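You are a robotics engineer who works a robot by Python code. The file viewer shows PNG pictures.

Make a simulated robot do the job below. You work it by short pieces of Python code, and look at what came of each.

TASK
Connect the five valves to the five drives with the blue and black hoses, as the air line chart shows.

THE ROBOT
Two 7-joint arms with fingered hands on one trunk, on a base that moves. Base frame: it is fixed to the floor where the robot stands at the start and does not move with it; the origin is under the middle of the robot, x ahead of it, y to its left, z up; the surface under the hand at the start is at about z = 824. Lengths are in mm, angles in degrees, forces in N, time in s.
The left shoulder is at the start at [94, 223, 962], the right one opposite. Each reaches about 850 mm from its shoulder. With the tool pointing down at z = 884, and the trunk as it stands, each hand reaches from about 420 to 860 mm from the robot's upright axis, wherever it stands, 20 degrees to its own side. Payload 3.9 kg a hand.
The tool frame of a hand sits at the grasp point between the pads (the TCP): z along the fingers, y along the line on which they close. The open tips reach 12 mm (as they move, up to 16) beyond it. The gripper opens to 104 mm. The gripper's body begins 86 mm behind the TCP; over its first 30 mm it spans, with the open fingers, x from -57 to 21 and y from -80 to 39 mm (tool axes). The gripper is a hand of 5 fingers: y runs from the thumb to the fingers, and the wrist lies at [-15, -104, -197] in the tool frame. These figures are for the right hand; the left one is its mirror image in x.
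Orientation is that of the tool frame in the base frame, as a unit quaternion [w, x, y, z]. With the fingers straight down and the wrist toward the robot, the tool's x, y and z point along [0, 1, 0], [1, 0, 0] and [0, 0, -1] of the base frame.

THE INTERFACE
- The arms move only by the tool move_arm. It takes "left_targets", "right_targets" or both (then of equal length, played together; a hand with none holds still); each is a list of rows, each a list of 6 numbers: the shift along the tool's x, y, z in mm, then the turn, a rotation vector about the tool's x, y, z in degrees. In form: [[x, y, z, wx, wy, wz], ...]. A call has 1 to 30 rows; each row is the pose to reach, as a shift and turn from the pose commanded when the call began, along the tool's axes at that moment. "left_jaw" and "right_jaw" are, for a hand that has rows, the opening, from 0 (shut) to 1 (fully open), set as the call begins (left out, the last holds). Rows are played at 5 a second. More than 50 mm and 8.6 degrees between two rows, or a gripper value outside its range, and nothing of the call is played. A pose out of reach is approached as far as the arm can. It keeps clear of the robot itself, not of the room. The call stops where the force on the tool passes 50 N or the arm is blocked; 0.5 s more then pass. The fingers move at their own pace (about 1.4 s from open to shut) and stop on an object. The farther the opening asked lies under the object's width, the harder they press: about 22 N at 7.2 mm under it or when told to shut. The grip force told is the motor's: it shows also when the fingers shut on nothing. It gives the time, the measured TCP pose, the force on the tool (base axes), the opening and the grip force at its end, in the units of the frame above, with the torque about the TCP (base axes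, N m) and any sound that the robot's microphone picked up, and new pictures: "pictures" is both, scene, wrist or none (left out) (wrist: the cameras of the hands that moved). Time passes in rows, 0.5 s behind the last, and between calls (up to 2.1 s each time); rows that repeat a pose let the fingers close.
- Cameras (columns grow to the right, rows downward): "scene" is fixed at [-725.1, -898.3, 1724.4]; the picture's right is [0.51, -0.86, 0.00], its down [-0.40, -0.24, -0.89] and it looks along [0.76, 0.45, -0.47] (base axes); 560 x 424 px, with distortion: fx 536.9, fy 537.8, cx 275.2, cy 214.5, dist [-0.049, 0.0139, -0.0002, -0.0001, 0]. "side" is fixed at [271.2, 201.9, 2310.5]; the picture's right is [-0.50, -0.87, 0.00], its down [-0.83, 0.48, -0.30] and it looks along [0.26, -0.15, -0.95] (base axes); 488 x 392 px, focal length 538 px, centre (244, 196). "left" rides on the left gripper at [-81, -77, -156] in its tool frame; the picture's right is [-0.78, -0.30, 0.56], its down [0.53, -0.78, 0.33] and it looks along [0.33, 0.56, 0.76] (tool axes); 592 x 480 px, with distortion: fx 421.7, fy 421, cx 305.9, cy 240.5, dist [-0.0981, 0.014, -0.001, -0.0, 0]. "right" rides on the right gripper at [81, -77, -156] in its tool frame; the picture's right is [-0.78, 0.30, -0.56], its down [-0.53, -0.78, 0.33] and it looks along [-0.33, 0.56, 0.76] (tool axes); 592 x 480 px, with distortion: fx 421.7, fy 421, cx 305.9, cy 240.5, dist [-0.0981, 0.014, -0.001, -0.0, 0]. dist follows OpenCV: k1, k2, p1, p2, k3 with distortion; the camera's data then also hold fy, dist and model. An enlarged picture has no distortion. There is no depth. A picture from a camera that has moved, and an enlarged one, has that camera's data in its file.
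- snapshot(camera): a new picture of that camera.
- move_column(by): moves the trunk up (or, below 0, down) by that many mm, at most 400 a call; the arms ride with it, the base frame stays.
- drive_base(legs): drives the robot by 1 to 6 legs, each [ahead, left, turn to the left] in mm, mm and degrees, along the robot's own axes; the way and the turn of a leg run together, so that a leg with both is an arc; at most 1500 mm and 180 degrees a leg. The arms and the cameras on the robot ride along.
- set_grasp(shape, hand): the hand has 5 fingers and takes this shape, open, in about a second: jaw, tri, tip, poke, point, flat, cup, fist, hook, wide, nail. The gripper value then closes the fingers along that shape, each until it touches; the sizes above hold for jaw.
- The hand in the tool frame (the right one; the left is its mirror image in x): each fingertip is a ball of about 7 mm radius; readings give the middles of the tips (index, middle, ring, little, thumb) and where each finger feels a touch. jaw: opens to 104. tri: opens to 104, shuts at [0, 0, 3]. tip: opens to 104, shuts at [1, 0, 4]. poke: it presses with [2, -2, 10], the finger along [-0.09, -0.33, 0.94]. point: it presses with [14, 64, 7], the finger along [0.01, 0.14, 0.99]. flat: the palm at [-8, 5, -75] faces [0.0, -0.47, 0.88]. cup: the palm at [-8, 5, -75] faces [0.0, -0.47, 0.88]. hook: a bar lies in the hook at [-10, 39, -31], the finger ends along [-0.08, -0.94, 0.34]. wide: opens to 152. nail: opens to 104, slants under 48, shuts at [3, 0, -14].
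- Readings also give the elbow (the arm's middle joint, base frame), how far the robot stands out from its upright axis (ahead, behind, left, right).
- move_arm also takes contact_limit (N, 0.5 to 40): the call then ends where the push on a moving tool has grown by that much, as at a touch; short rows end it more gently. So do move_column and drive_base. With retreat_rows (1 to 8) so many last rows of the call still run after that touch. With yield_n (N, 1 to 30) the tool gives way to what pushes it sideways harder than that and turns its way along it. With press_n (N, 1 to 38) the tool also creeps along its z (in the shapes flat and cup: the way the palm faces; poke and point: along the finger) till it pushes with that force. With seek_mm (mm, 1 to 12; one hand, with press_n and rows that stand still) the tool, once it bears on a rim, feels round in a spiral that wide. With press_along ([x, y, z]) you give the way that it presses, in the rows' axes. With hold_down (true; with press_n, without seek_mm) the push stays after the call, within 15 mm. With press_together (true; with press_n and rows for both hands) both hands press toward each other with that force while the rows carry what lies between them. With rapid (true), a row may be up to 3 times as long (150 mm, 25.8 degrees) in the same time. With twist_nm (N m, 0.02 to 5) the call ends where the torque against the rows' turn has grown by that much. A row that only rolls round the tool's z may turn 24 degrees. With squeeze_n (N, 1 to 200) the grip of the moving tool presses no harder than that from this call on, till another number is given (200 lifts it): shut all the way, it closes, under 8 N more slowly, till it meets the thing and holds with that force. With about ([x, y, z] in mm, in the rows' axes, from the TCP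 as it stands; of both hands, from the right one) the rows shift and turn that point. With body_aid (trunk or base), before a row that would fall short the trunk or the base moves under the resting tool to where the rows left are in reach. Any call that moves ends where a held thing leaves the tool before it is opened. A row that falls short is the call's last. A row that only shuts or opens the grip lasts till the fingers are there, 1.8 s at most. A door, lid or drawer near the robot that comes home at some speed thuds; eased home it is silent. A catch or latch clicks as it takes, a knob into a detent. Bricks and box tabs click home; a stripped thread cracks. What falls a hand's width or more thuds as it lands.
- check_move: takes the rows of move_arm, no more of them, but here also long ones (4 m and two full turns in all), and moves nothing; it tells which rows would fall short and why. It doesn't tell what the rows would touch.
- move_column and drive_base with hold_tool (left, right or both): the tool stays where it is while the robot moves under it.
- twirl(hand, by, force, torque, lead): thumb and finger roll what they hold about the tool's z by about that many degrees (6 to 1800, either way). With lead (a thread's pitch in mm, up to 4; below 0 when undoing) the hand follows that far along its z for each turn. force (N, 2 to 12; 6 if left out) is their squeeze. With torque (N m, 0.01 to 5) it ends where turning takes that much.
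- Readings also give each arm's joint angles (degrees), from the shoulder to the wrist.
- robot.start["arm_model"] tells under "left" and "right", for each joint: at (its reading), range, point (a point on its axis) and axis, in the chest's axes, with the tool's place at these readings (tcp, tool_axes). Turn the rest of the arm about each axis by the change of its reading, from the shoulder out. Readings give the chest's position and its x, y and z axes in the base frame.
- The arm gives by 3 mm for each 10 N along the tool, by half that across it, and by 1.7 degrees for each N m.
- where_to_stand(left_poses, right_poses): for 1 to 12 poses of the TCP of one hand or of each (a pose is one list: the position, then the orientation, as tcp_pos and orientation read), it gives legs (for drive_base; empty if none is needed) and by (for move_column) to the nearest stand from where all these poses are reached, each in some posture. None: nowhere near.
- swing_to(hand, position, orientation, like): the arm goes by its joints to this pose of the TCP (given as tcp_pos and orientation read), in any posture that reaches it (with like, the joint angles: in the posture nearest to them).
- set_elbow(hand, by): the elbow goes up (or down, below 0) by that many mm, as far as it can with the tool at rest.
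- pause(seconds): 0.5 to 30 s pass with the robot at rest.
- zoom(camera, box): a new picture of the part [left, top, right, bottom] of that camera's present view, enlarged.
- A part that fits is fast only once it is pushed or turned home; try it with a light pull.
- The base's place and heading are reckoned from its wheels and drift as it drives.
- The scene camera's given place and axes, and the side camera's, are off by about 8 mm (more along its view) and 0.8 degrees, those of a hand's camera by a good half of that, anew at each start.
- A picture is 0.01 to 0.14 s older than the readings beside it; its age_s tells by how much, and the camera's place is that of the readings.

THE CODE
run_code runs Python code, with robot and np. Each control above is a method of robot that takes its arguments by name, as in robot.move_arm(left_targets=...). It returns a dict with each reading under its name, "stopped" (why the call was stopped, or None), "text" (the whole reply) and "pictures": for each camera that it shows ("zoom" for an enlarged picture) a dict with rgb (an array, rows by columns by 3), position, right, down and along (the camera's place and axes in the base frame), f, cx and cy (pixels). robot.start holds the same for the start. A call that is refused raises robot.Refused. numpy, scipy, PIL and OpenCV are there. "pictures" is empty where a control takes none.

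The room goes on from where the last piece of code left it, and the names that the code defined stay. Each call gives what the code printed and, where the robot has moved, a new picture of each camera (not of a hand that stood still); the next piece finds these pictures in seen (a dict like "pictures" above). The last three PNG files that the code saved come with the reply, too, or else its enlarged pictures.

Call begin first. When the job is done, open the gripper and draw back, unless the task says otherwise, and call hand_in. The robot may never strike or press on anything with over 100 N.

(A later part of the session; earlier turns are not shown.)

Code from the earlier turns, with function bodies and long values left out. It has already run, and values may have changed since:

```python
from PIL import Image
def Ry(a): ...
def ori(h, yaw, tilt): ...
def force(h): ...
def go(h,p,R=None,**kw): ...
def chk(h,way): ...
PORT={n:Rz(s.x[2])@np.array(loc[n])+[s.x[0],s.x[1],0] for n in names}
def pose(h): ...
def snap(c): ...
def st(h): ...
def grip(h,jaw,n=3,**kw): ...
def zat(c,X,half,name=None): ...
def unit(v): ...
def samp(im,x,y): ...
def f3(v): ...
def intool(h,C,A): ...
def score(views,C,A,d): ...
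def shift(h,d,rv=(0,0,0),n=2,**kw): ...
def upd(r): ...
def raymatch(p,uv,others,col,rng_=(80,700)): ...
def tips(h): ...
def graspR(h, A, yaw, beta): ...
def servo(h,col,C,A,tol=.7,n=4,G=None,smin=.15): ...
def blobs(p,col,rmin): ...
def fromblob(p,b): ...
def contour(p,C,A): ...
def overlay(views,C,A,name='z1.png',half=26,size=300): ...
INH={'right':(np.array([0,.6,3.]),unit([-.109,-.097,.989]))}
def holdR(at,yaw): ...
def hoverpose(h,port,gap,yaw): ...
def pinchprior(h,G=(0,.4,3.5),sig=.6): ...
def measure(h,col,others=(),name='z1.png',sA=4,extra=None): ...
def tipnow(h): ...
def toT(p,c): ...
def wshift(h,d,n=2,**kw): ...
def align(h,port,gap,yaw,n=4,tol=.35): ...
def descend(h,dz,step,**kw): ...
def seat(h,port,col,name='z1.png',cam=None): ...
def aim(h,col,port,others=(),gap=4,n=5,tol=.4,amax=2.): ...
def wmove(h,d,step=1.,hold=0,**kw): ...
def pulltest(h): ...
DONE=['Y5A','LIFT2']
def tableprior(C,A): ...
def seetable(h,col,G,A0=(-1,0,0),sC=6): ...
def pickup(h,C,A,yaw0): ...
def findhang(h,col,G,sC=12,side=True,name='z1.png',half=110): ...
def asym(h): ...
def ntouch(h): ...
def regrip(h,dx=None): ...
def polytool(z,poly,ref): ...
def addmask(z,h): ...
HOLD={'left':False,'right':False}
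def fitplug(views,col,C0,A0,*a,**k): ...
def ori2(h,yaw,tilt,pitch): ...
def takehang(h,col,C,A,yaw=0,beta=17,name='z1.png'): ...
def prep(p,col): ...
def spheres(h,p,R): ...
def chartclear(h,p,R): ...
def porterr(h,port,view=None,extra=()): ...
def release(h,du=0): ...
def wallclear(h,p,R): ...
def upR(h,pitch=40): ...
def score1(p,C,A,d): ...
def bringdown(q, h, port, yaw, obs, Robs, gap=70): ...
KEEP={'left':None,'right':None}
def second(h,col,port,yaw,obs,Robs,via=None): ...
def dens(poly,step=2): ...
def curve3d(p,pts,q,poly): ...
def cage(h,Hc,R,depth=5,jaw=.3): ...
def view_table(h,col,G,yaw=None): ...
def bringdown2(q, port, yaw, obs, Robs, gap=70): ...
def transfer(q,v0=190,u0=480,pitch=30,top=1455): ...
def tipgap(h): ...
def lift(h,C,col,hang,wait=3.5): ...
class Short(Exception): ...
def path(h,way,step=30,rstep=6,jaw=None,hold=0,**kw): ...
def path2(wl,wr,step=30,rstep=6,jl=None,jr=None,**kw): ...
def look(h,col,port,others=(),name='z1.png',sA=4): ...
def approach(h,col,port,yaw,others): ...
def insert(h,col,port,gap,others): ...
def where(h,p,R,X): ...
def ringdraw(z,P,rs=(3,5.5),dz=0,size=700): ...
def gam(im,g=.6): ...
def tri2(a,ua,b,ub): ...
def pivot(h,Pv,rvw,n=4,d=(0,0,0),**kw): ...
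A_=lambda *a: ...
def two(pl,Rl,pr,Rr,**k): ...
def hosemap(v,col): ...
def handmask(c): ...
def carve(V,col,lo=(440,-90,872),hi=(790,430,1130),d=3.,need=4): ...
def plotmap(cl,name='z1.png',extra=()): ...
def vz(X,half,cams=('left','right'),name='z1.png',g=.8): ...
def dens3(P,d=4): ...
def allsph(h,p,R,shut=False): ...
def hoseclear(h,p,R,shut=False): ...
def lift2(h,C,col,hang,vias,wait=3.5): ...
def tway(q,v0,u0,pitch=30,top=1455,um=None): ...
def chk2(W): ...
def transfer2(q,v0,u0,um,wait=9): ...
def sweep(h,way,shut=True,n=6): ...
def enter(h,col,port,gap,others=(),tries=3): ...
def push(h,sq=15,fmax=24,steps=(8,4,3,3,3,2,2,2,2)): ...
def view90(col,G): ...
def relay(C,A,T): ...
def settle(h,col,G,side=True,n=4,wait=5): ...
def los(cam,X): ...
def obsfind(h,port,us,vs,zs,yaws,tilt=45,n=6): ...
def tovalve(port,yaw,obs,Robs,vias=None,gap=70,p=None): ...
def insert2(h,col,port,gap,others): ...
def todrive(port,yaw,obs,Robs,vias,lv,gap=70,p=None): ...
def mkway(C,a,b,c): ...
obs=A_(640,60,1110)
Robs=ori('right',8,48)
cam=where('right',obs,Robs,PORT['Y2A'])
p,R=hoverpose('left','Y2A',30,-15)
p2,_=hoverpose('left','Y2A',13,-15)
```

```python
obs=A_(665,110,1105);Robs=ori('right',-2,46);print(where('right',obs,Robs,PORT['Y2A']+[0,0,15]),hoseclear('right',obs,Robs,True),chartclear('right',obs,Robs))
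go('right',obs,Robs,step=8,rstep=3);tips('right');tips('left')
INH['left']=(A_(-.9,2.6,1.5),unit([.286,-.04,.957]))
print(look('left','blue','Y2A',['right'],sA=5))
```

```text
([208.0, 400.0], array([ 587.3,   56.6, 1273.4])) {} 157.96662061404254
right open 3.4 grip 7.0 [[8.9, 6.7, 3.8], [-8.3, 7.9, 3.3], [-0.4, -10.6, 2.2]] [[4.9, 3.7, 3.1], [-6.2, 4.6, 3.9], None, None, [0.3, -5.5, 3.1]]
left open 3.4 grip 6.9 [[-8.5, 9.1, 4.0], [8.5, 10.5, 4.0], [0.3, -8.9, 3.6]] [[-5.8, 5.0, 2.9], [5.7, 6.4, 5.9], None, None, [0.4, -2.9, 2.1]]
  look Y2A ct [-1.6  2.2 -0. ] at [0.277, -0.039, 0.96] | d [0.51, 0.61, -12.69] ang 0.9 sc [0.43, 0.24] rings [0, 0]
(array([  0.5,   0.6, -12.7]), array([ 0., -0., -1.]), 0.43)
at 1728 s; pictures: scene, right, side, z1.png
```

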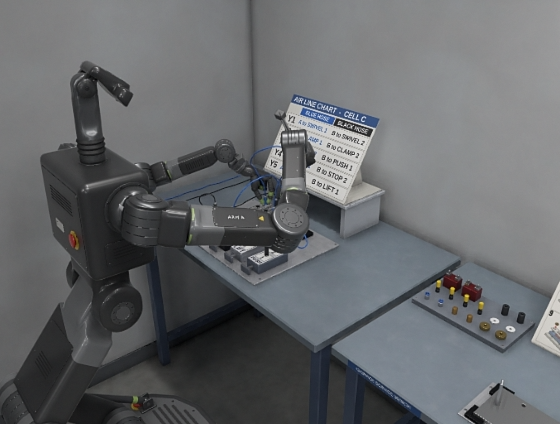

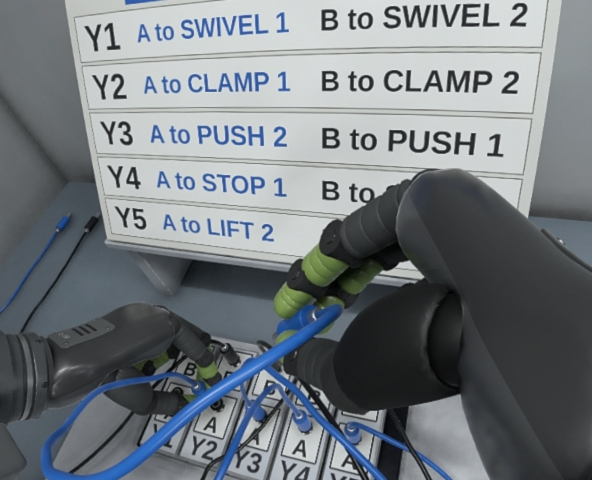

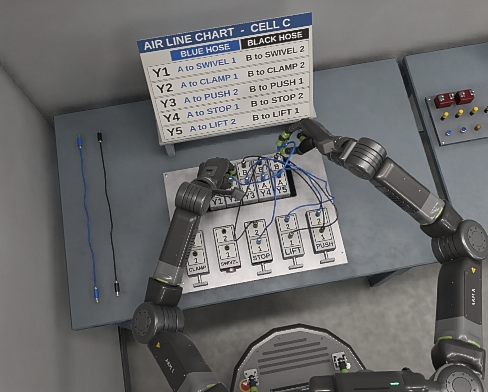

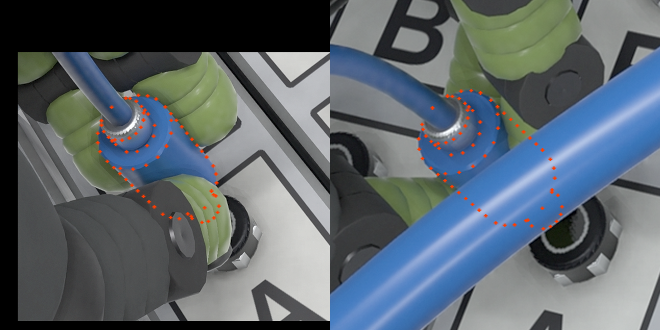

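```python
obsfind('right','Y2A',range(520,640,20),range(-30,45,15),(1050,1070,1090),(0,10,20),n=8)
```

```text
(np.float64(2.7), 16, (620, 30, 1050), 0, [136.0, 310.0], array([ 544.,  -23., 1219.]))
(np.float64(2.6), 16, (600, 30, 1050), 0, [147.0, 292.0], array([ 524.,  -23., 1219.]))
(np.float64(2.6), 15, (620, 30, 1050), 10, [165.0, 281.0], array([ 555.,  -36., 1219.]))
(np.float64(2.5), 20, (600, 30, 1050), 10, [177.0, 265.0], array([ 535.,  -36., 1219.]))
(np.float64(2.5), 18, (620, 15, 1050), 0, [123.0, 307.0], array([ 544.,  -38., 1219.]))
(np.float64(2.4), 16, (580, 30, 1050), 0, [157.0, 276.0], array([ 504.,  -23., 1219.]))
(np.float64(2.4), 21, (600, 15, 1050), 0, [134.0, 290.0], array([ 524.,  -38., 1219.]))
(np.float64(2.4), 15, (600, 30, 1050), 20, [209.0, 244.0], array([ 547.,  -46., 1219.]))
at 1728 s; pictures: none, as the robot has not moved
```

```python
obs=A_(612,15,1075);Robs=ori('right',5,45);cam=where('right',obs,Robs,PORT['Y2A']+[0,0,15]);print(cam,los(cam[1],PORT['Y2A']+[0,0,10]))
way=[(A_(635,50,1110),Robs),(obs,Robs)];print(sweep('right',way))
path('right',way,step=10,rstep=3);tips('right');tips('left')
print(look('left','blue','Y2A',['right'],sA=5))
```

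```text
([152.0, 295.0], array([ 541.1,  -44.6, 1244.3])) 20.638732186652565
{}
right open 3.4 grip 7.4 [[8.9, 6.7, 3.8], [-8.3, 7.9, 3.3], [-0.4, -10.6, 2.2]] [[4.9, 3.8, 3.0], [-5.9, 4.8, 3.7], None, None, [0.0, -4.9, 3.3]]
left open 3.4 grip 6.7 [[-8.5, 9.1, 4.0], [8.5, 10.5, 4.0], [0.3, -8.9, 3.6]] [[-5.2, 5.2, 1.9], [5.4, 6.2, 5.0], None, None, [0.1, -3.3, 2.8]]
  look Y2A ct [-1.3  2.4  0.7] at [0.282, -0.05, 0.958] | d [0.7, 0.8, -11.84] ang 0.7 sc [0.43, 0.38] rings [0, 2]
(array([  0.7,   0.8, -11.8]), array([-0., -0., -1.]), 0.43)
at 1732 s; pictures: scene, right, side, z1.png
```

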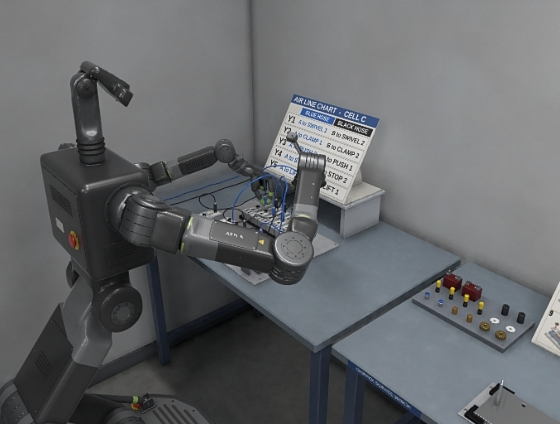

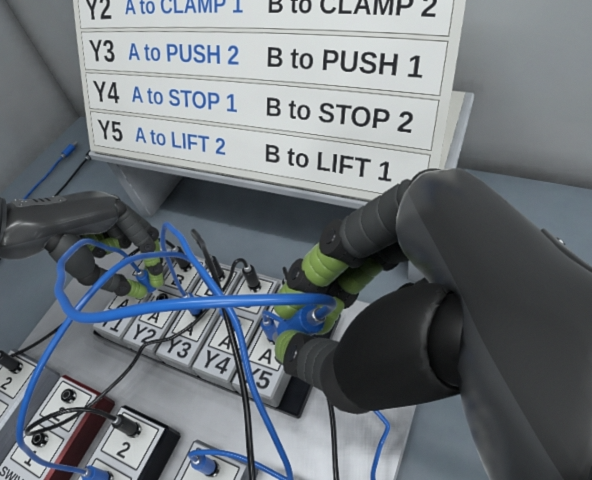

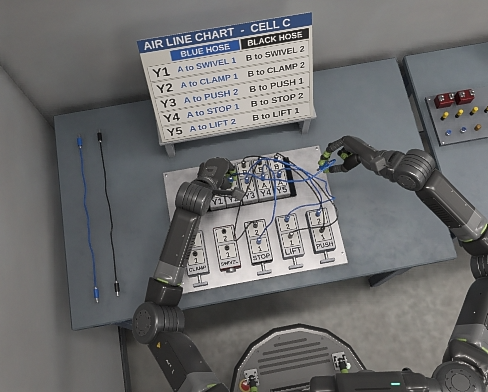

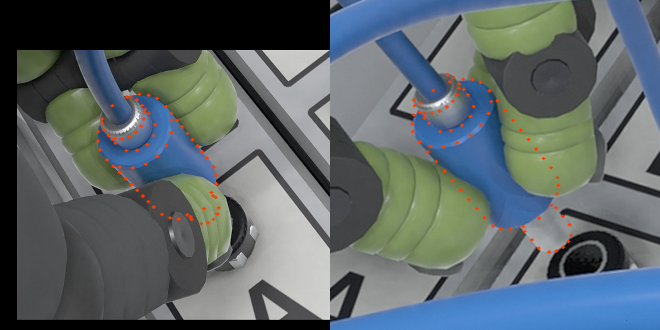

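```python
go('right',obs+[-4,0,0],ori('right',10,45),step=10,rstep=2)
KEEP['left']=INH['left']
ok,gap=aim('left','blue','Y2A',['right'],n=3);print(ok,gap);tips('left')
P_=PORT['Y2A'];vs=[zat('left',P_+[0,0,4],22),zat('right',P_+[0,0,4],24)]
ims=[gam(ringdraw(z,P_,rs=(3.8,6.6),size=600)) for z in vs];m=min(i.shape[0] for i in ims)
Image.fromarray(np.hstack([i[:m] for i in ims])).save('z2.png')
for z in vs: print(f3(z['right']),f3(z['down']))
```

```text
look Y2A ct [-1.3  2.5  0.7] at [0.278, -0.053, 0.959] | d [0.77, 0.85, -11.77] ang 0.9 sc [0.42, 0.37] rings [0, 4]
  look Y2A ct [-1.3  2.4  0.6] at [0.275, -0.053, 0.96] | d [1.13, 1.34, -3.42] ang 1.0 sc [0.44, 0.37] rings [0, 2]
  look Y2A ct [-1.3  2.5  0.7] at [0.269, -0.055, 0.962] | d [-1.32, -2.49, -4.05] ang 1.5 sc [0.45, 0.4] rings [0, 2]
False 4.046229836213456
left open 3.4 grip 7.0 [[-8.5, 9.1, 4.0], [8.5, 10.5, 4.0], [0.3, -8.9, 3.6]] [[-6.6, 4.8, 2.0], [5.8, 6.2, 4.6], None, None, [0.2, -3.1, 2.6]]
[-0.504, -0.802, -0.322] [-0.626, 0.596, -0.504]
[0.452, -0.879, -0.15] [-0.738, -0.275, -0.616]
at 1734 s; pictures: scene, right, left, side, z1.png, z2.png
```

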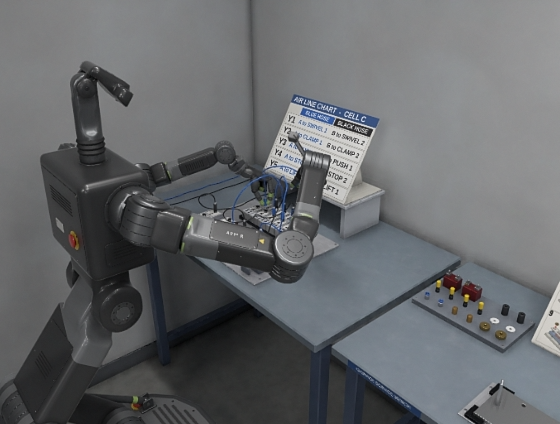

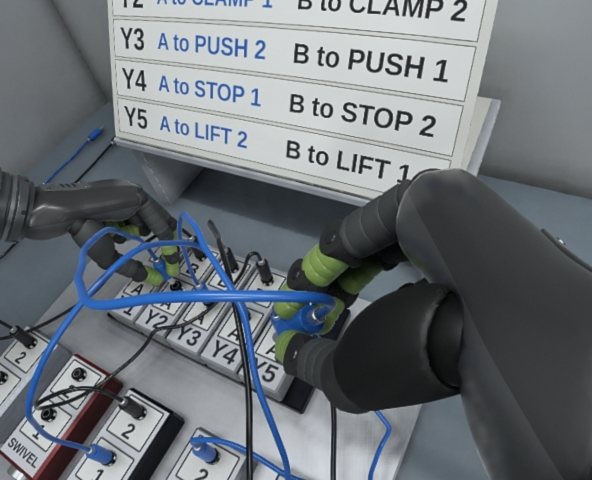

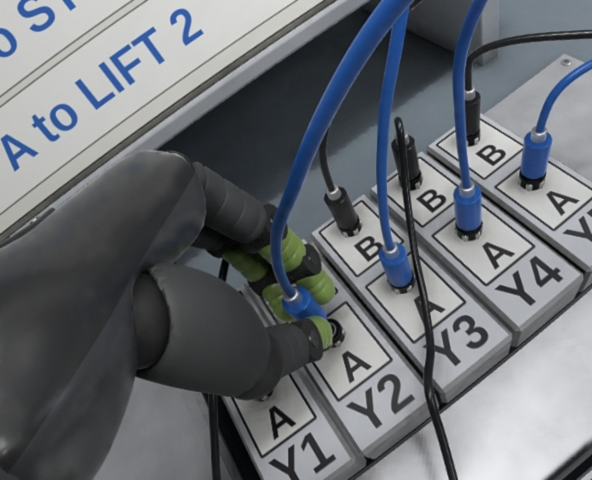

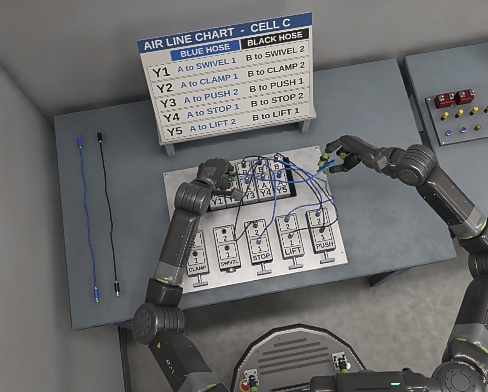

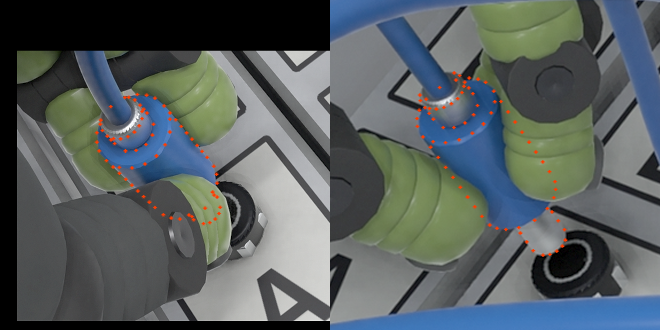

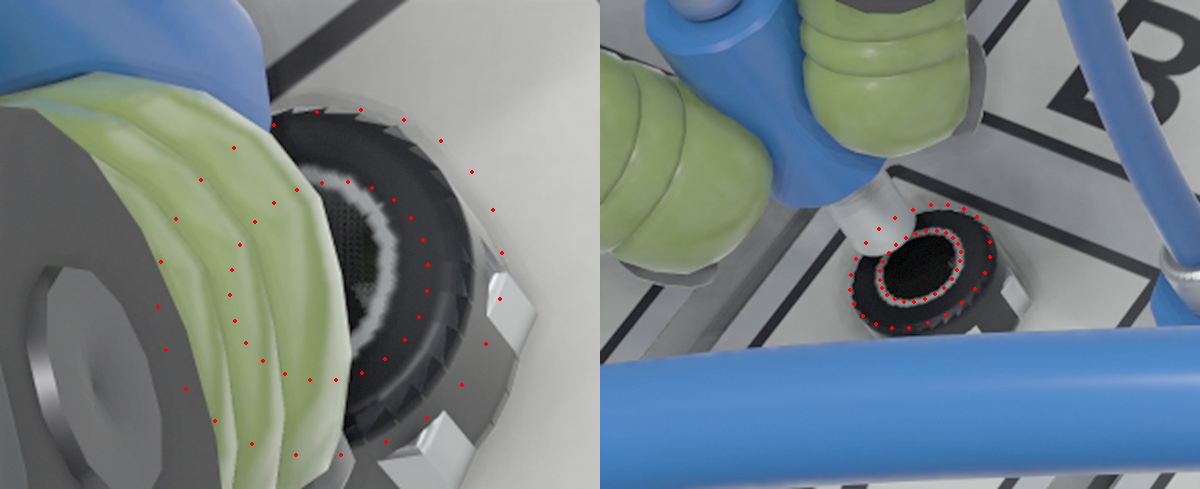

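```python
EFIX={}
porterr0=porterr
def porterr(h,port,view=None,extra=()):
    e,k=porterr0(h,port,view,extra)
    if k==0 and (h,port) in EFIX: return EFIX[(h,port)],2
    return e,k
EFIX[('left','Y2A')]=A_(.92,.99,.62)
ok,gap=aim('left','blue','Y2A',['right'],n=5);print(ok,gap);tips('left')
vs=[zat('left',P_+[0,0,4],22),zat('right',P_+[0,0,4],24)]
ims=[gam(ringdraw(z,P_,rs=(3.8,6.6),size=600)) for z in vs];m=min(i.shape[0] for i in ims)
Image.fromarray(np.hstack([i[:m] for i in ims])).save('z2.png')
```

```text
look Y2A ct [-1.4  2.4  0.5] at [0.269, -0.054, 0.962] | d [-0.34, -1.5, -3.57] ang 1.5 sc [0.45, 0.39] rings [2, 2]
  look Y2A ct [-1.4  2.4  0.4] at [0.272, -0.054, 0.961] | d [0.8, 1.18, -4.25] ang 0.1 sc [0.43, 0.36] rings [2, 2]
  look Y2A ct [-1.4  2.3  0.3] at [0.274, -0.055, 0.96] | d [1.09, -0.09, -5.36] ang 0.2 sc [0.44, 0.35] rings [2, 2]
  look Y2A ct [-1.4  2.3  0.3] at [0.275, -0.055, 0.96] | d [-1.14, -1.63, -3.18] ang 0.3 sc [0.43, 0.4] rings [2, 2]
  look Y2A ct [-1.4  2.5  0.4] at [0.281, -0.048, 0.959] | d [2.21, 0.56, -3.87] ang 0.6 sc [0.43, 0.35] rings [2, 2]
False 3.874942325467373
left open 3.4 grip 7.2 [[-8.5, 9.1, 4.0], [8.5, 10.5, 4.0], [0.3, -8.9, 3.6]] [[-6.6, 5.0, 2.8], [6.6, 6.5, 5.2], None, None, [-0.6, -2.6, 2.5]]
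at 1737 s; pictures: scene, side, z1.png, z2.png
```

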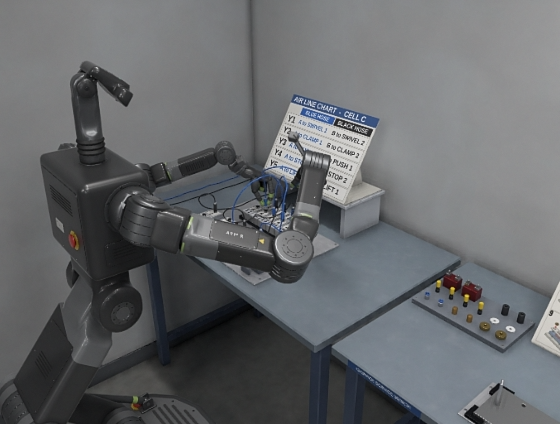

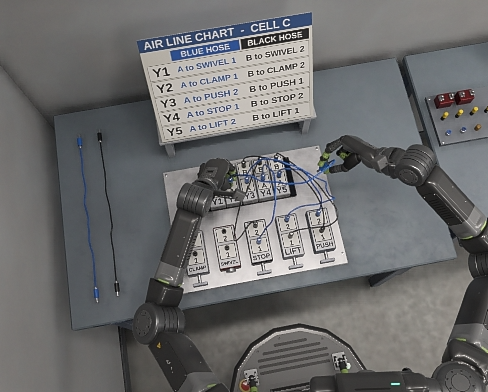

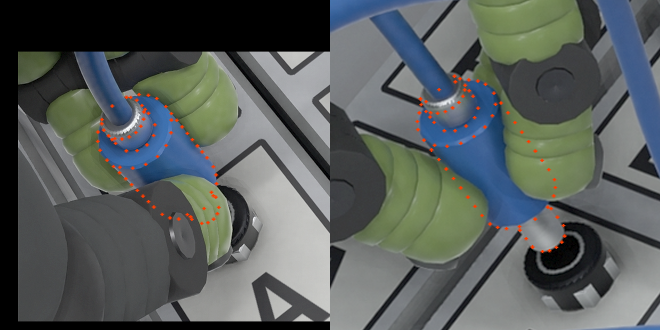

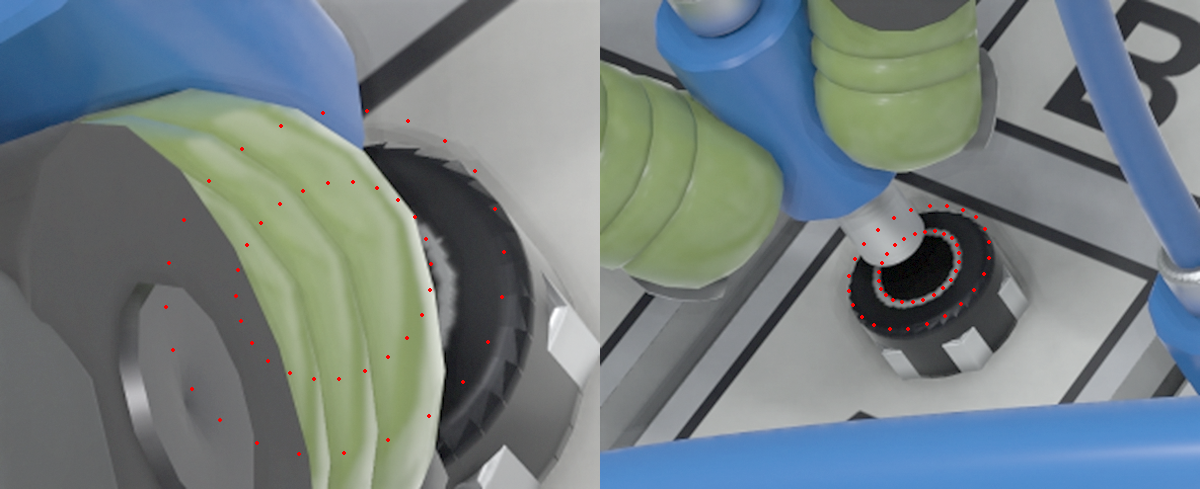

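```python
z=vs[0];EFIX[('left','Y2A')]=(20*z['right']+22*z['down'])/26
d,a,s=look('left','blue','Y2A',['right'])
```

```text
look Y2A ct [-1.3  2.5  0.7] at [0.276, -0.054, 0.96] | d [0.55, -0.44, -4.94] ang 0.3 sc [0.44, 0.37] rings [2, 2]
at 1737 s; pictures: z1.png
```

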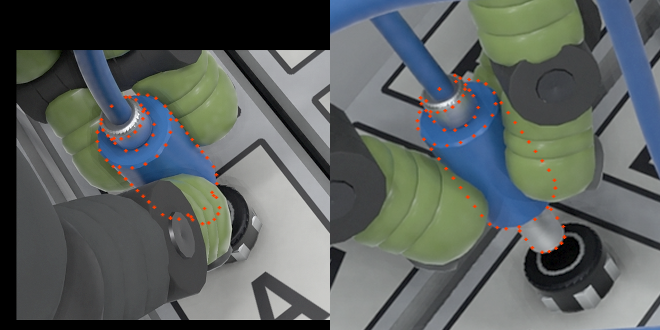

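```python
del EFIX[('left','Y2A')]
z0=pose('left')[0][2];r=wmove('left',[.4,-.3,-10.5],1,contact_limit=3.);print(pose('left')[0],z0-pose('left')[0][2],force('left'),bool(r['stopped']))
vs=vz(P_+[0,0,6],24,name='z2.png',g=.6)
```

```text
[670.3 246.2 902.4] 6.5 [-0.3  1.6  0.6] True
at 1740 s; pictures: scene, left, side, z2.png
```

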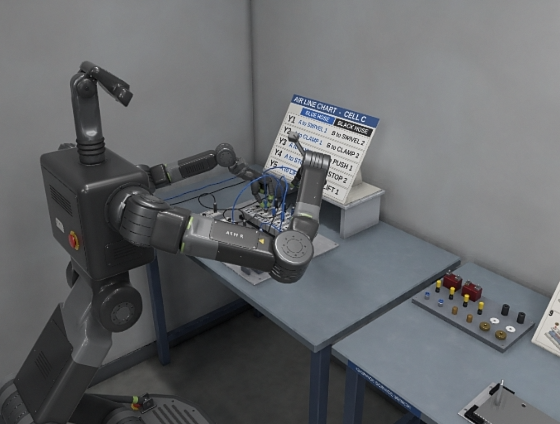

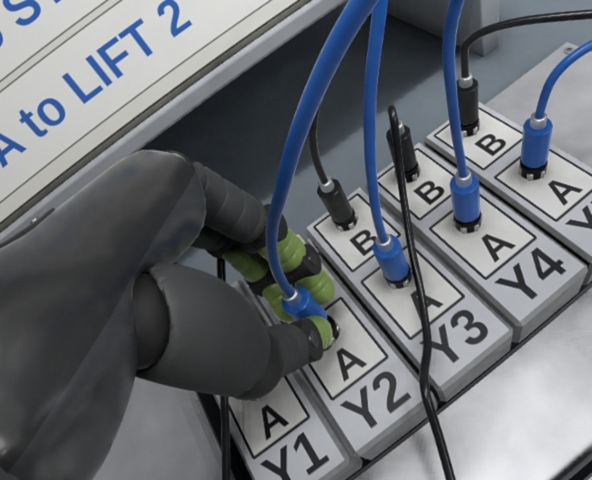

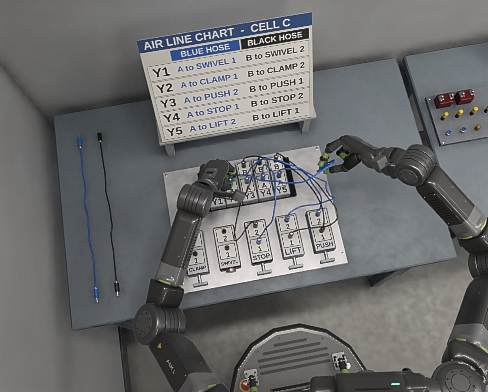

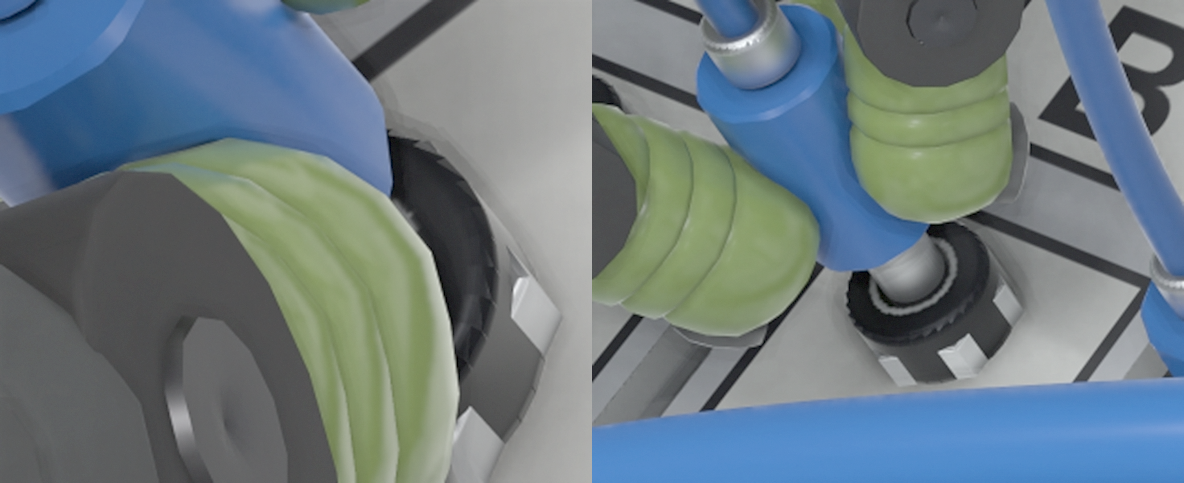

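```python
def sinkpush(h,port,need=3.5):
    KEEP[h]=None;z0=pose(h)[0][2]
    for i in range(6):
        if force(h)[2]>5.5: break
        F=force(h);lat=np.clip(F[:2]*.2,-.6,.6)*(np.hypot(*F[:2])>1.5)
        r=wmove(h,[lat[0],lat[1],-2.5],1.25);print('   sink',round(z0-pose(h)[0][2],1),force(h),r['heard'])
    if z0-pose(h)[0][2]<need: print('did not sink');return False
    if not push(h,steps=(4,3,3,3,2,2,2,2)): return False
    DONE.append(port);return pulltest(h)
ok=sinkpush('left','Y2A');print(ok,DONE[-2:]);tips('left');tips('right')
vs=vz(P_+[0,0,12],32,name='z2.png',g=.6)
```

```text
sink 0.3 [-0.7  0.6  3.8] []
   sink 3.0 [-1.   0.9  5.4] []
   sink 4.4 [-2.   1.5  6.4] []
   push 4 went 0.3 F [-2.5  0.9 11.3] grip 14.9 2.5 [] 
   push 7 went 2.4 F [-0.8  2.5 12.8] grip 14.6 2.5 [] 
   push 10 went 3.1 F [-1.1  1.  13.8] grip 14.9 2.5 [] 
   push 13 went 6.8 F [-2.4 -0.2 13.6] grip 14.8 2.5 ['heard: snap'] 
   pull -6.5 rose 0.4 []
True ['CLAMP2', 'Y2A']
left open 1.5 grip 14.7 [[-8.5, 9.1, 4.0], [9.7, 9.2, 4.9], [0.3, -8.0, 3.4]] [[-5.8, 5.6, 2.8], [5.7, 7.6, 9.4], None, None, [0.3, -3.6, 3.1]]
right open 3.4 grip 7.5 [[8.9, 6.7, 3.8], [-8.3, 7.9, 3.3], [-0.4, -10.6, 2.2]] [[5.0, 4.0, 2.6], [-5.8, 5.6, 4.6], None, None, [0.1, -4.8, 3.0]]
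at 1749 s; pictures: scene, left, side, z2.png
```

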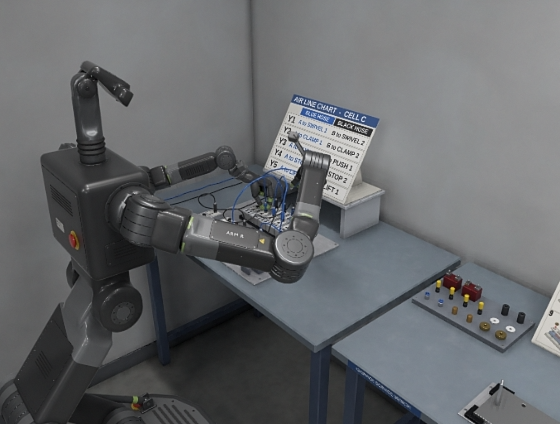

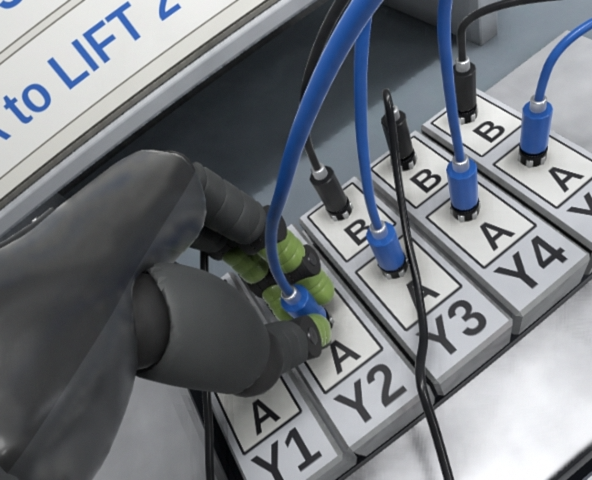

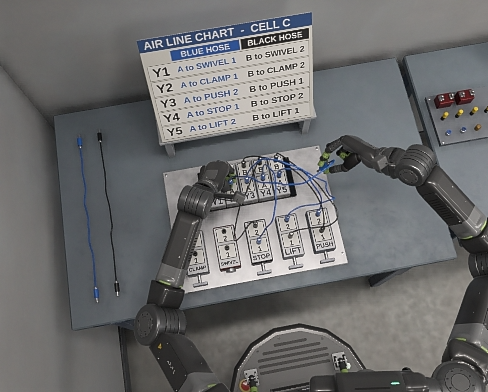

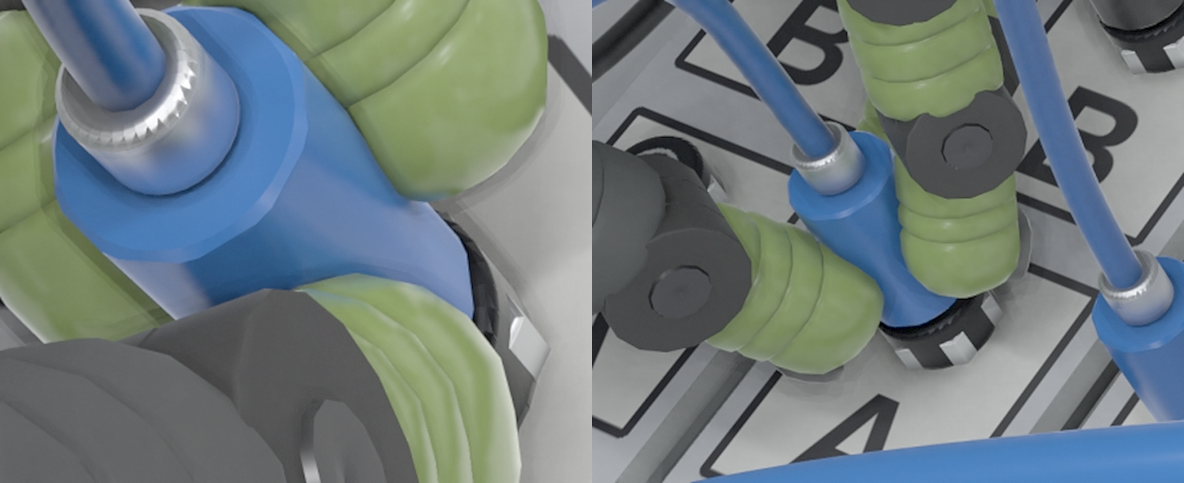

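```python
grip('left',.26,n=3);HOLD['left']=False;p,R=pose('left')
r=path('left',[(p+[-1,6,18],R),(p+[-4,16,50],R),(p+[-8,30,80],R),(p+[-20,80,105],R)],step=7,contact_limit=4);st('left')
seat('left','Y2A','blue',name='z1.png')
tips('right')
z=zat('right',pose('right')[0],55);Image.fromarray(gam(z['rgb'],.7)).save('z3.png')
INH['right']=(A_(0,.5,3),unit([0.,0,1]))
c,a,s,vs=measure('right','blue',name='z2.png',sA=14);print(asym('right'))
```

```text
left [649.8 326.6 998.4] F [-0.7  1.3  0.9] open 28.1 grip 0.1 q [60.1, 36.0, -35.3, 82.6, 62.0, -74.7, 16.6] elb [ 298.1  527.3 1054. ]
  seat Y2A gap -0.83 tilt [-0.027, -0.009, -1.0] score 0.53 rings 2
right open 5.0 grip 6.8 [[8.9, 6.7, 3.8], [-8.3, 7.9, 3.3], [-0.4, -9.8, 2.9]] [[5.1, 3.9, 3.0], [-5.5, 4.7, 3.7], None, None, [0.1, -4.3, 3.4]]
  in hand [-0.6  0.3  2.3] [-0.117, -0.055, 0.992] tip [-3.5 -1.1 27.6] [0.38]
-1.2000000000000002
at 1758 s; pictures: scene, left, side, z1.png, z3.png, z2.png
```

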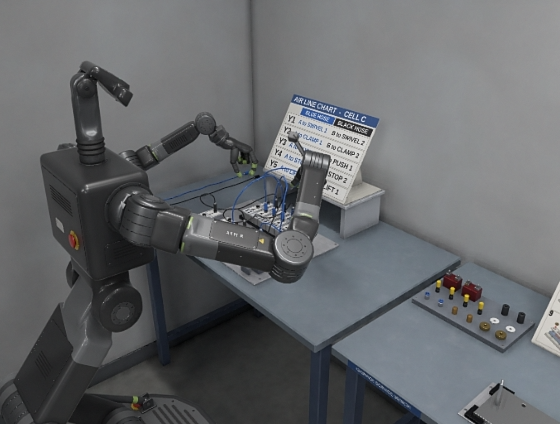

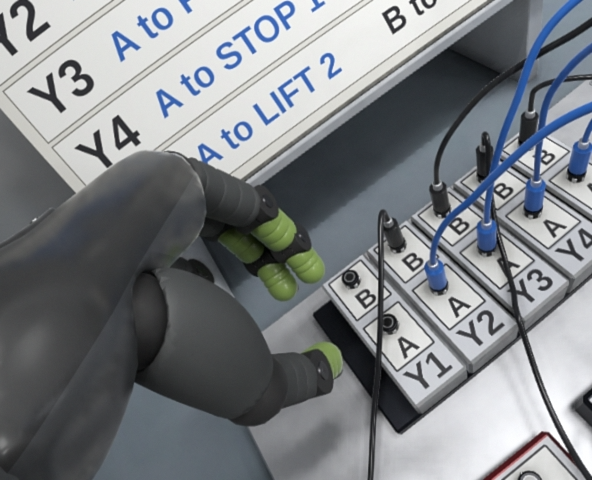

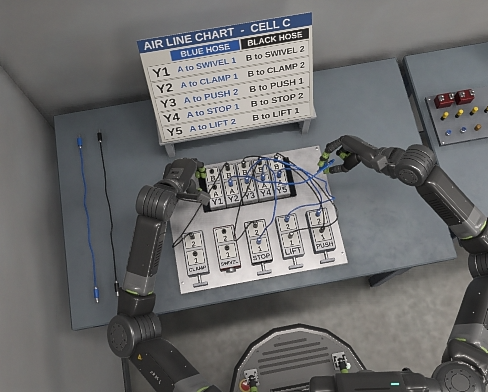

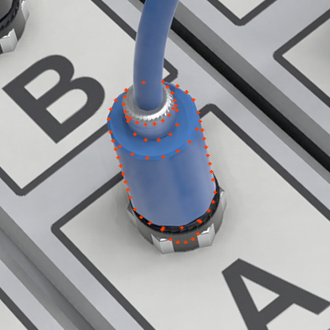

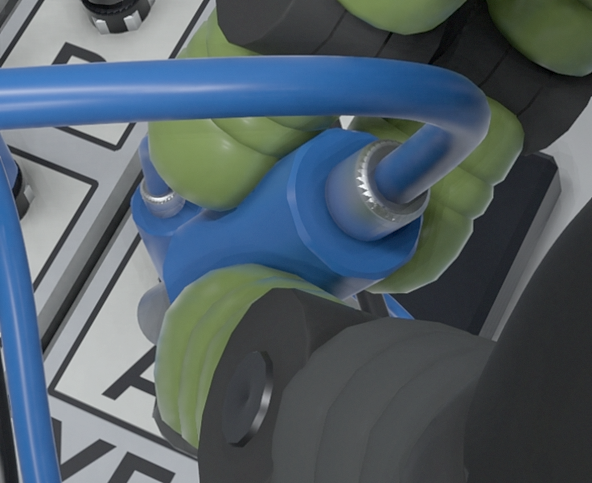

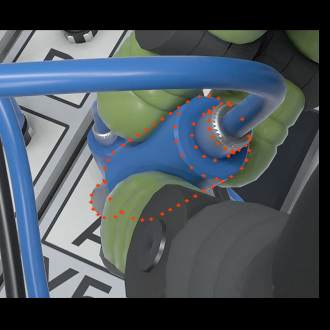

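```python
for yaw in (0,10,20):
    for gap in (70,-12):
        p,R=hoverpose('right','CLAMP1',gap,yaw);print('R',yaw,gap,hoseclear('right',p,R,True),chk('right',[(A_(540,170,1130),ori('right',0,30)),(p,R)])[:90].split('\n')[0])
for o,yw,t in [((530,500,1000),-10,35),((550,500,1000),-15,35),((520,500,990),-5,35)]:
    R=ori('left',yw,t);cam=where('left',A_(*o),R,PORT['CLAMP1']+[0,0,10]);print(o,yw,t,cam,where('left',A_(*o),R,PORT['CLAMP1']+[0,0,90])[0],round(wallclear('left',o,R)),los(cam[1],PORT['CLAMP1']+[0,0,10]),chk('left',[(A_(*o),R)])[:22])
```

```text
R 0 70 {} every row is in reach
R 0 -12 {'CLAMP2': (-2, 4)} every row is in reach
R 10 70 {} every row is in reach
R 10 -12 {'CLAMP2': (-4, 4)} every row is in reach
R 20 70 {} every row is in reach
R 20 -12 {'CLAMP2': (-6, 4)} every row is in reach
(530, 500, 1000) -10 35 ([489.0, 351.0], array([ 457.7,  533.7, 1169.8])) [539.0, 298.0] 54 34.46861033013089 every row is in reach

(550, 500, 1000) -15 35 ([503.0, 359.0], array([ 480.9,  539.9, 1169.8])) [557.0, 307.0] 47 30.815998609496063 every row is in reach

(520, 500, 990) -5 35 ([492.0, 349.0], array([ 445.1,  527.3, 1159.8])) [545.0, 292.0] 61 36.528609778706496 every row is in reach
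at 1758 s; pictures: scene, side
```

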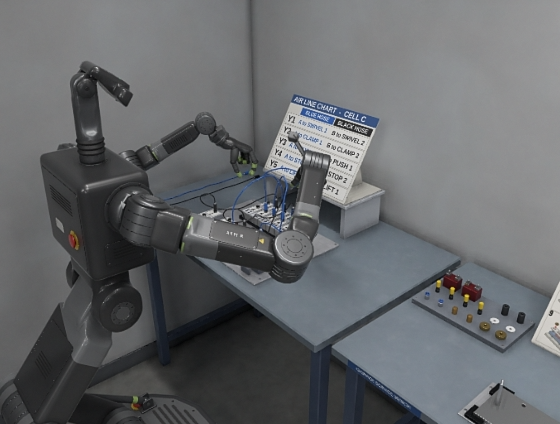

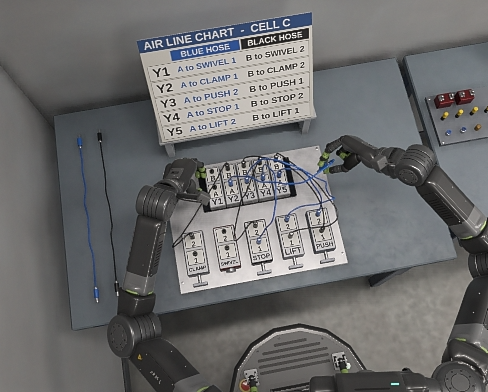

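```python
go('right',[600,30,1115],ori('right',10,42),step=15)
todrive('CLAMP1',5,[535,505,995],ori('left',-8,35),[(560,150,1135),(505,280,1085)],(600,470,1020))
KEEP['right']=None;print(look('right','blue','CLAMP1',['left'],sA=8))
```

```text
{} {}
right open 3.2 grip 7.1 [[8.9, 6.7, 3.8], [-8.3, 7.9, 3.3], [-0.1, -10.3, 2.8]] [[4.4, 3.7, 3.1], [-5.6, 6.2, 5.4], None, None, [0.0, -4.9, 3.0]]
right [495.5 371.6 967.6] F [ 0.4 -0.1  0.7] open 3.2 grip 7.1 q [89.2, -18.3, -91.7, 71.6, 48.1, -80.0, 91.2] elb [ 365.2   20.2 1167.2]
  look CLAMP1 ct [-1.6  1.2  4.8] at [-0.115, -0.027, 0.993] | d [-1.48, 2.75, -66.1] ang 1.2 sc [0.39, 0.38] rings [2, 1]
(array([ -1.5,   2.7, -66.1]), array([ 0.,  0., -1.]), 0.39)
at 1767 s; pictures: scene, right, left, side, z1.png
```

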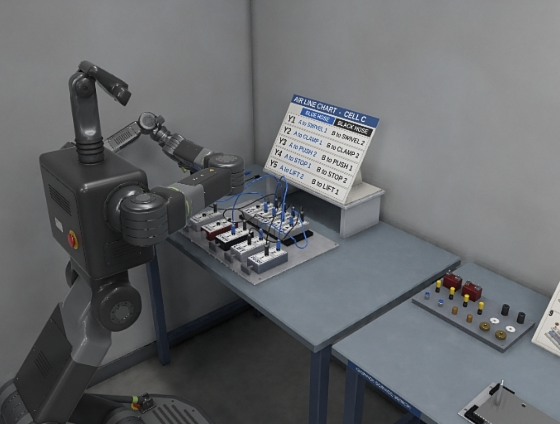

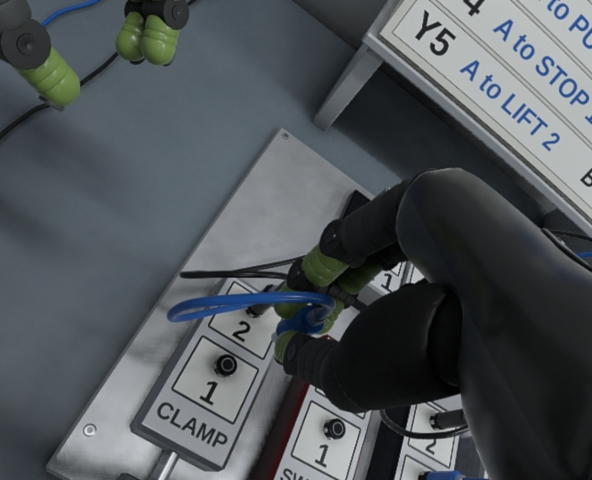

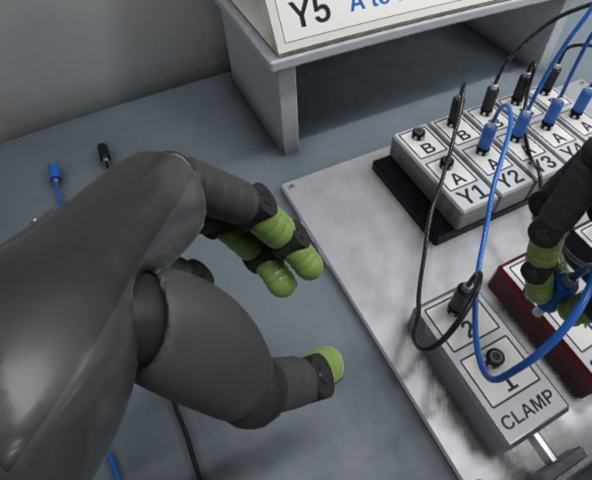

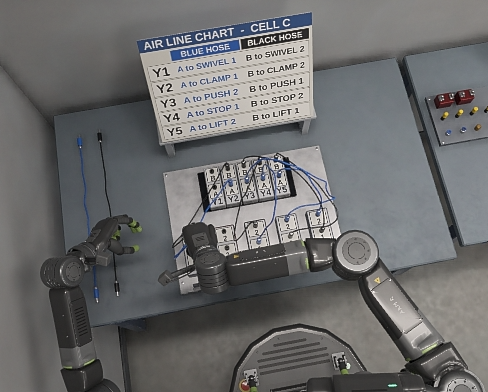

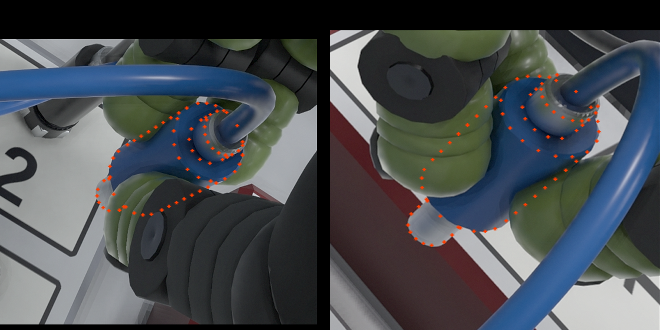

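```python
ok,gap=approach('right','blue','CLAMP1',5,['left']);print(ok,gap);tips('right');st('right')
vs=vz(PORT['CLAMP1']+[0,0,6],26,name='z2.png',g=.6)
Image.fromarray(snap('left')['rgb']).save('z3.png')
```

```text
look CLAMP1 ct [-1.7  1.2  5. ] at [-0.115, -0.028, 0.993] | d [-1.53, 2.82, -65.97] ang 1.1 sc [0.39, 0.39] rings [2, 1]
  look CLAMP1 ct [-1.7  1.2  4.9] at [-0.117, -0.037, 0.992] | d [0.43, 0.61, -39.9] ang 0.1 sc [0.37, 0.28] rings [3, 2]
  chart 228
  look CLAMP1 ct [-1.6  1.2  4.9] at [-0.114, -0.03, 0.993] | d [0.7, 2.21, -15.02] ang 0.2 sc [0.36, 0.27] rings [3, 2]
  look CLAMP1 ct [-1.5  1.1  4.8] at [-0.107, -0.03, 0.994] | d [-0.38, -0.71, -3.68] ang 0.4 sc [0.38, 0.35] rings [1, 0]
  look CLAMP1 ct [-1.3  1.3  4.7] at [-0.116, -0.038, 0.992] | d [-0.11, -0.39, -3.36] ang 0.3 sc [0.42, 0.33] rings [1, 0]
True 3.361019859973567
right open 3.1 grip 6.9 [[8.9, 6.7, 3.8], [-9.1, 9.2, 4.4], [-0.1, -10.3, 2.8]] [[5.0, 4.4, 3.8], [-6.2, 4.9, 5.4], None, None, [0.5, -5.8, 2.3]]
right [495.  374.8 904.2] F [ 0.2  0.3 -0.1] open 3.1 grip 6.9 q [80.0, -19.6, -92.9, 67.7, 40.1, -78.1, 91.1] elb [ 353.8   24.3 1114.7]
at 1772 s; pictures: scene, right, side, z1.png, z2.png, z3.png
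```

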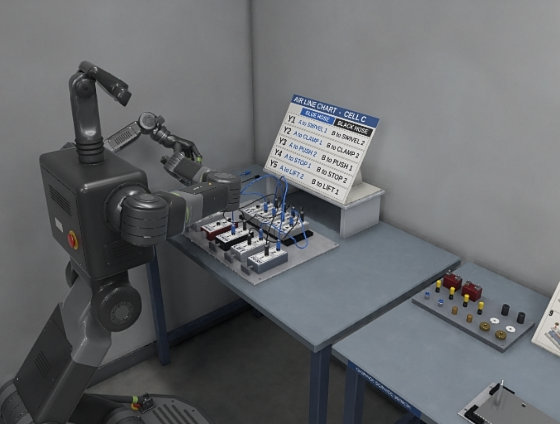

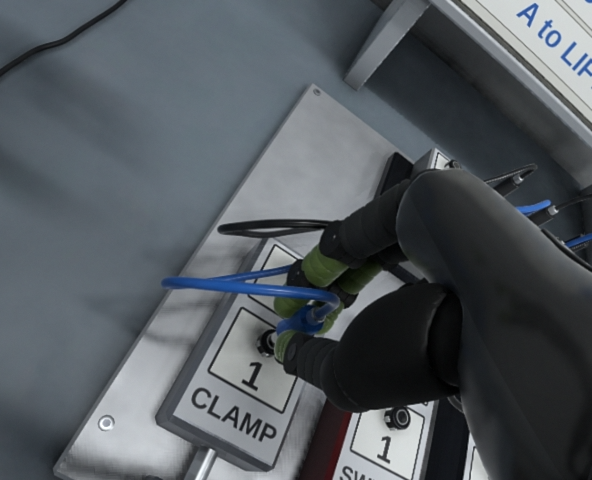

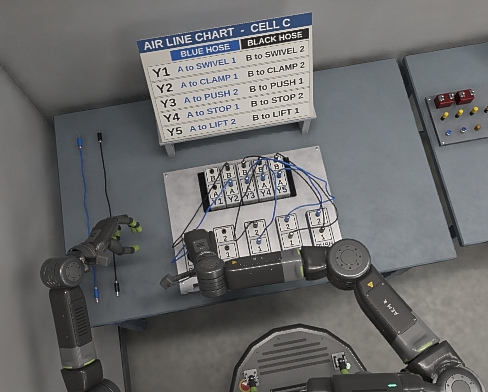

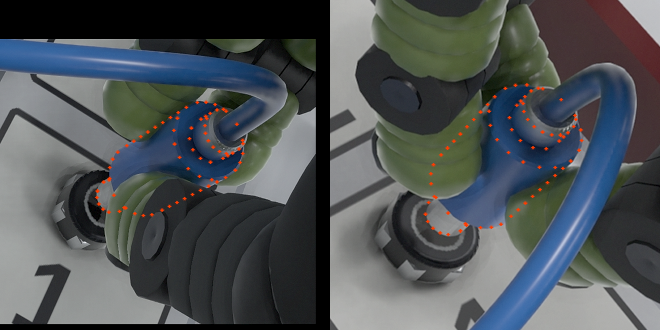

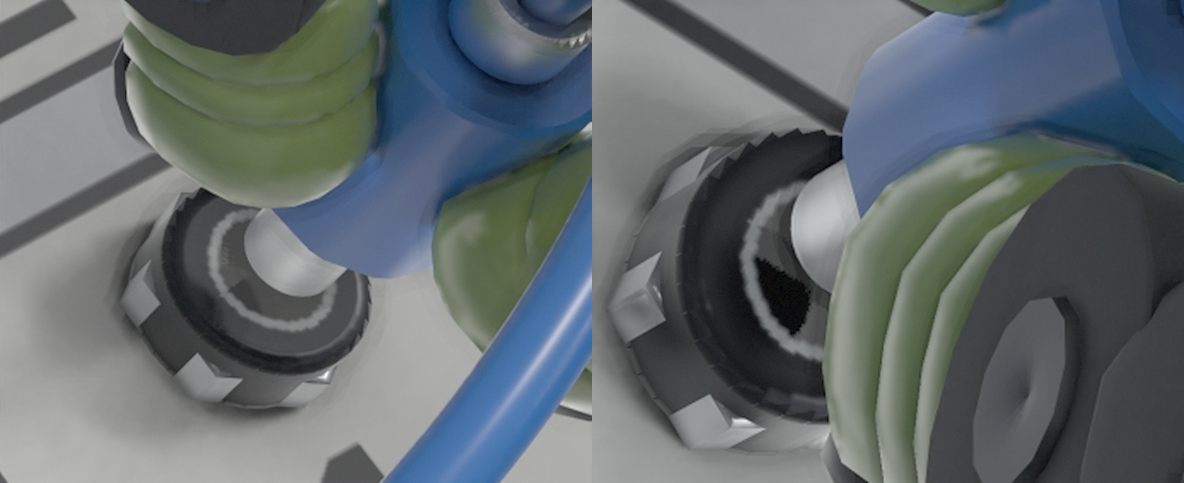

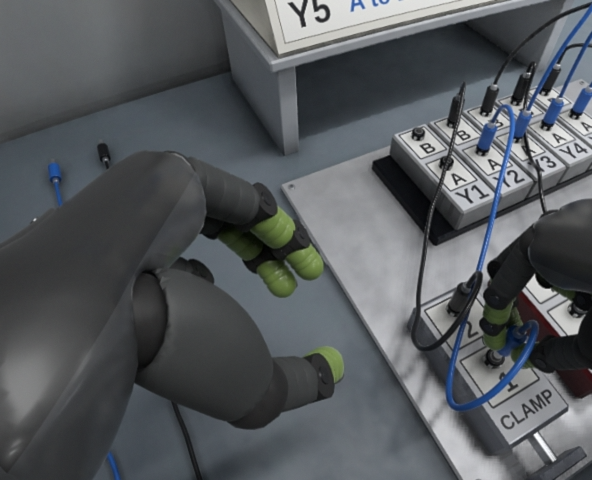

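```python
P_=PORT['CLAMP1']
z0=pose('right')[0][2];r=wmove('right',[0,0,-9],1,contact_limit=3.);print(pose('right')[0],z0-pose('right')[0][2],force('right'),bool(r['stopped']))
vs=vz(P_+[0,0,6],24,name='z2.png',g=.6)
```

```text
[495.7 374.1 897.2] 7.0 [ 0.3 -0.9  1.6] False
at 1774 s; pictures: scene, right, side, z2.png
```

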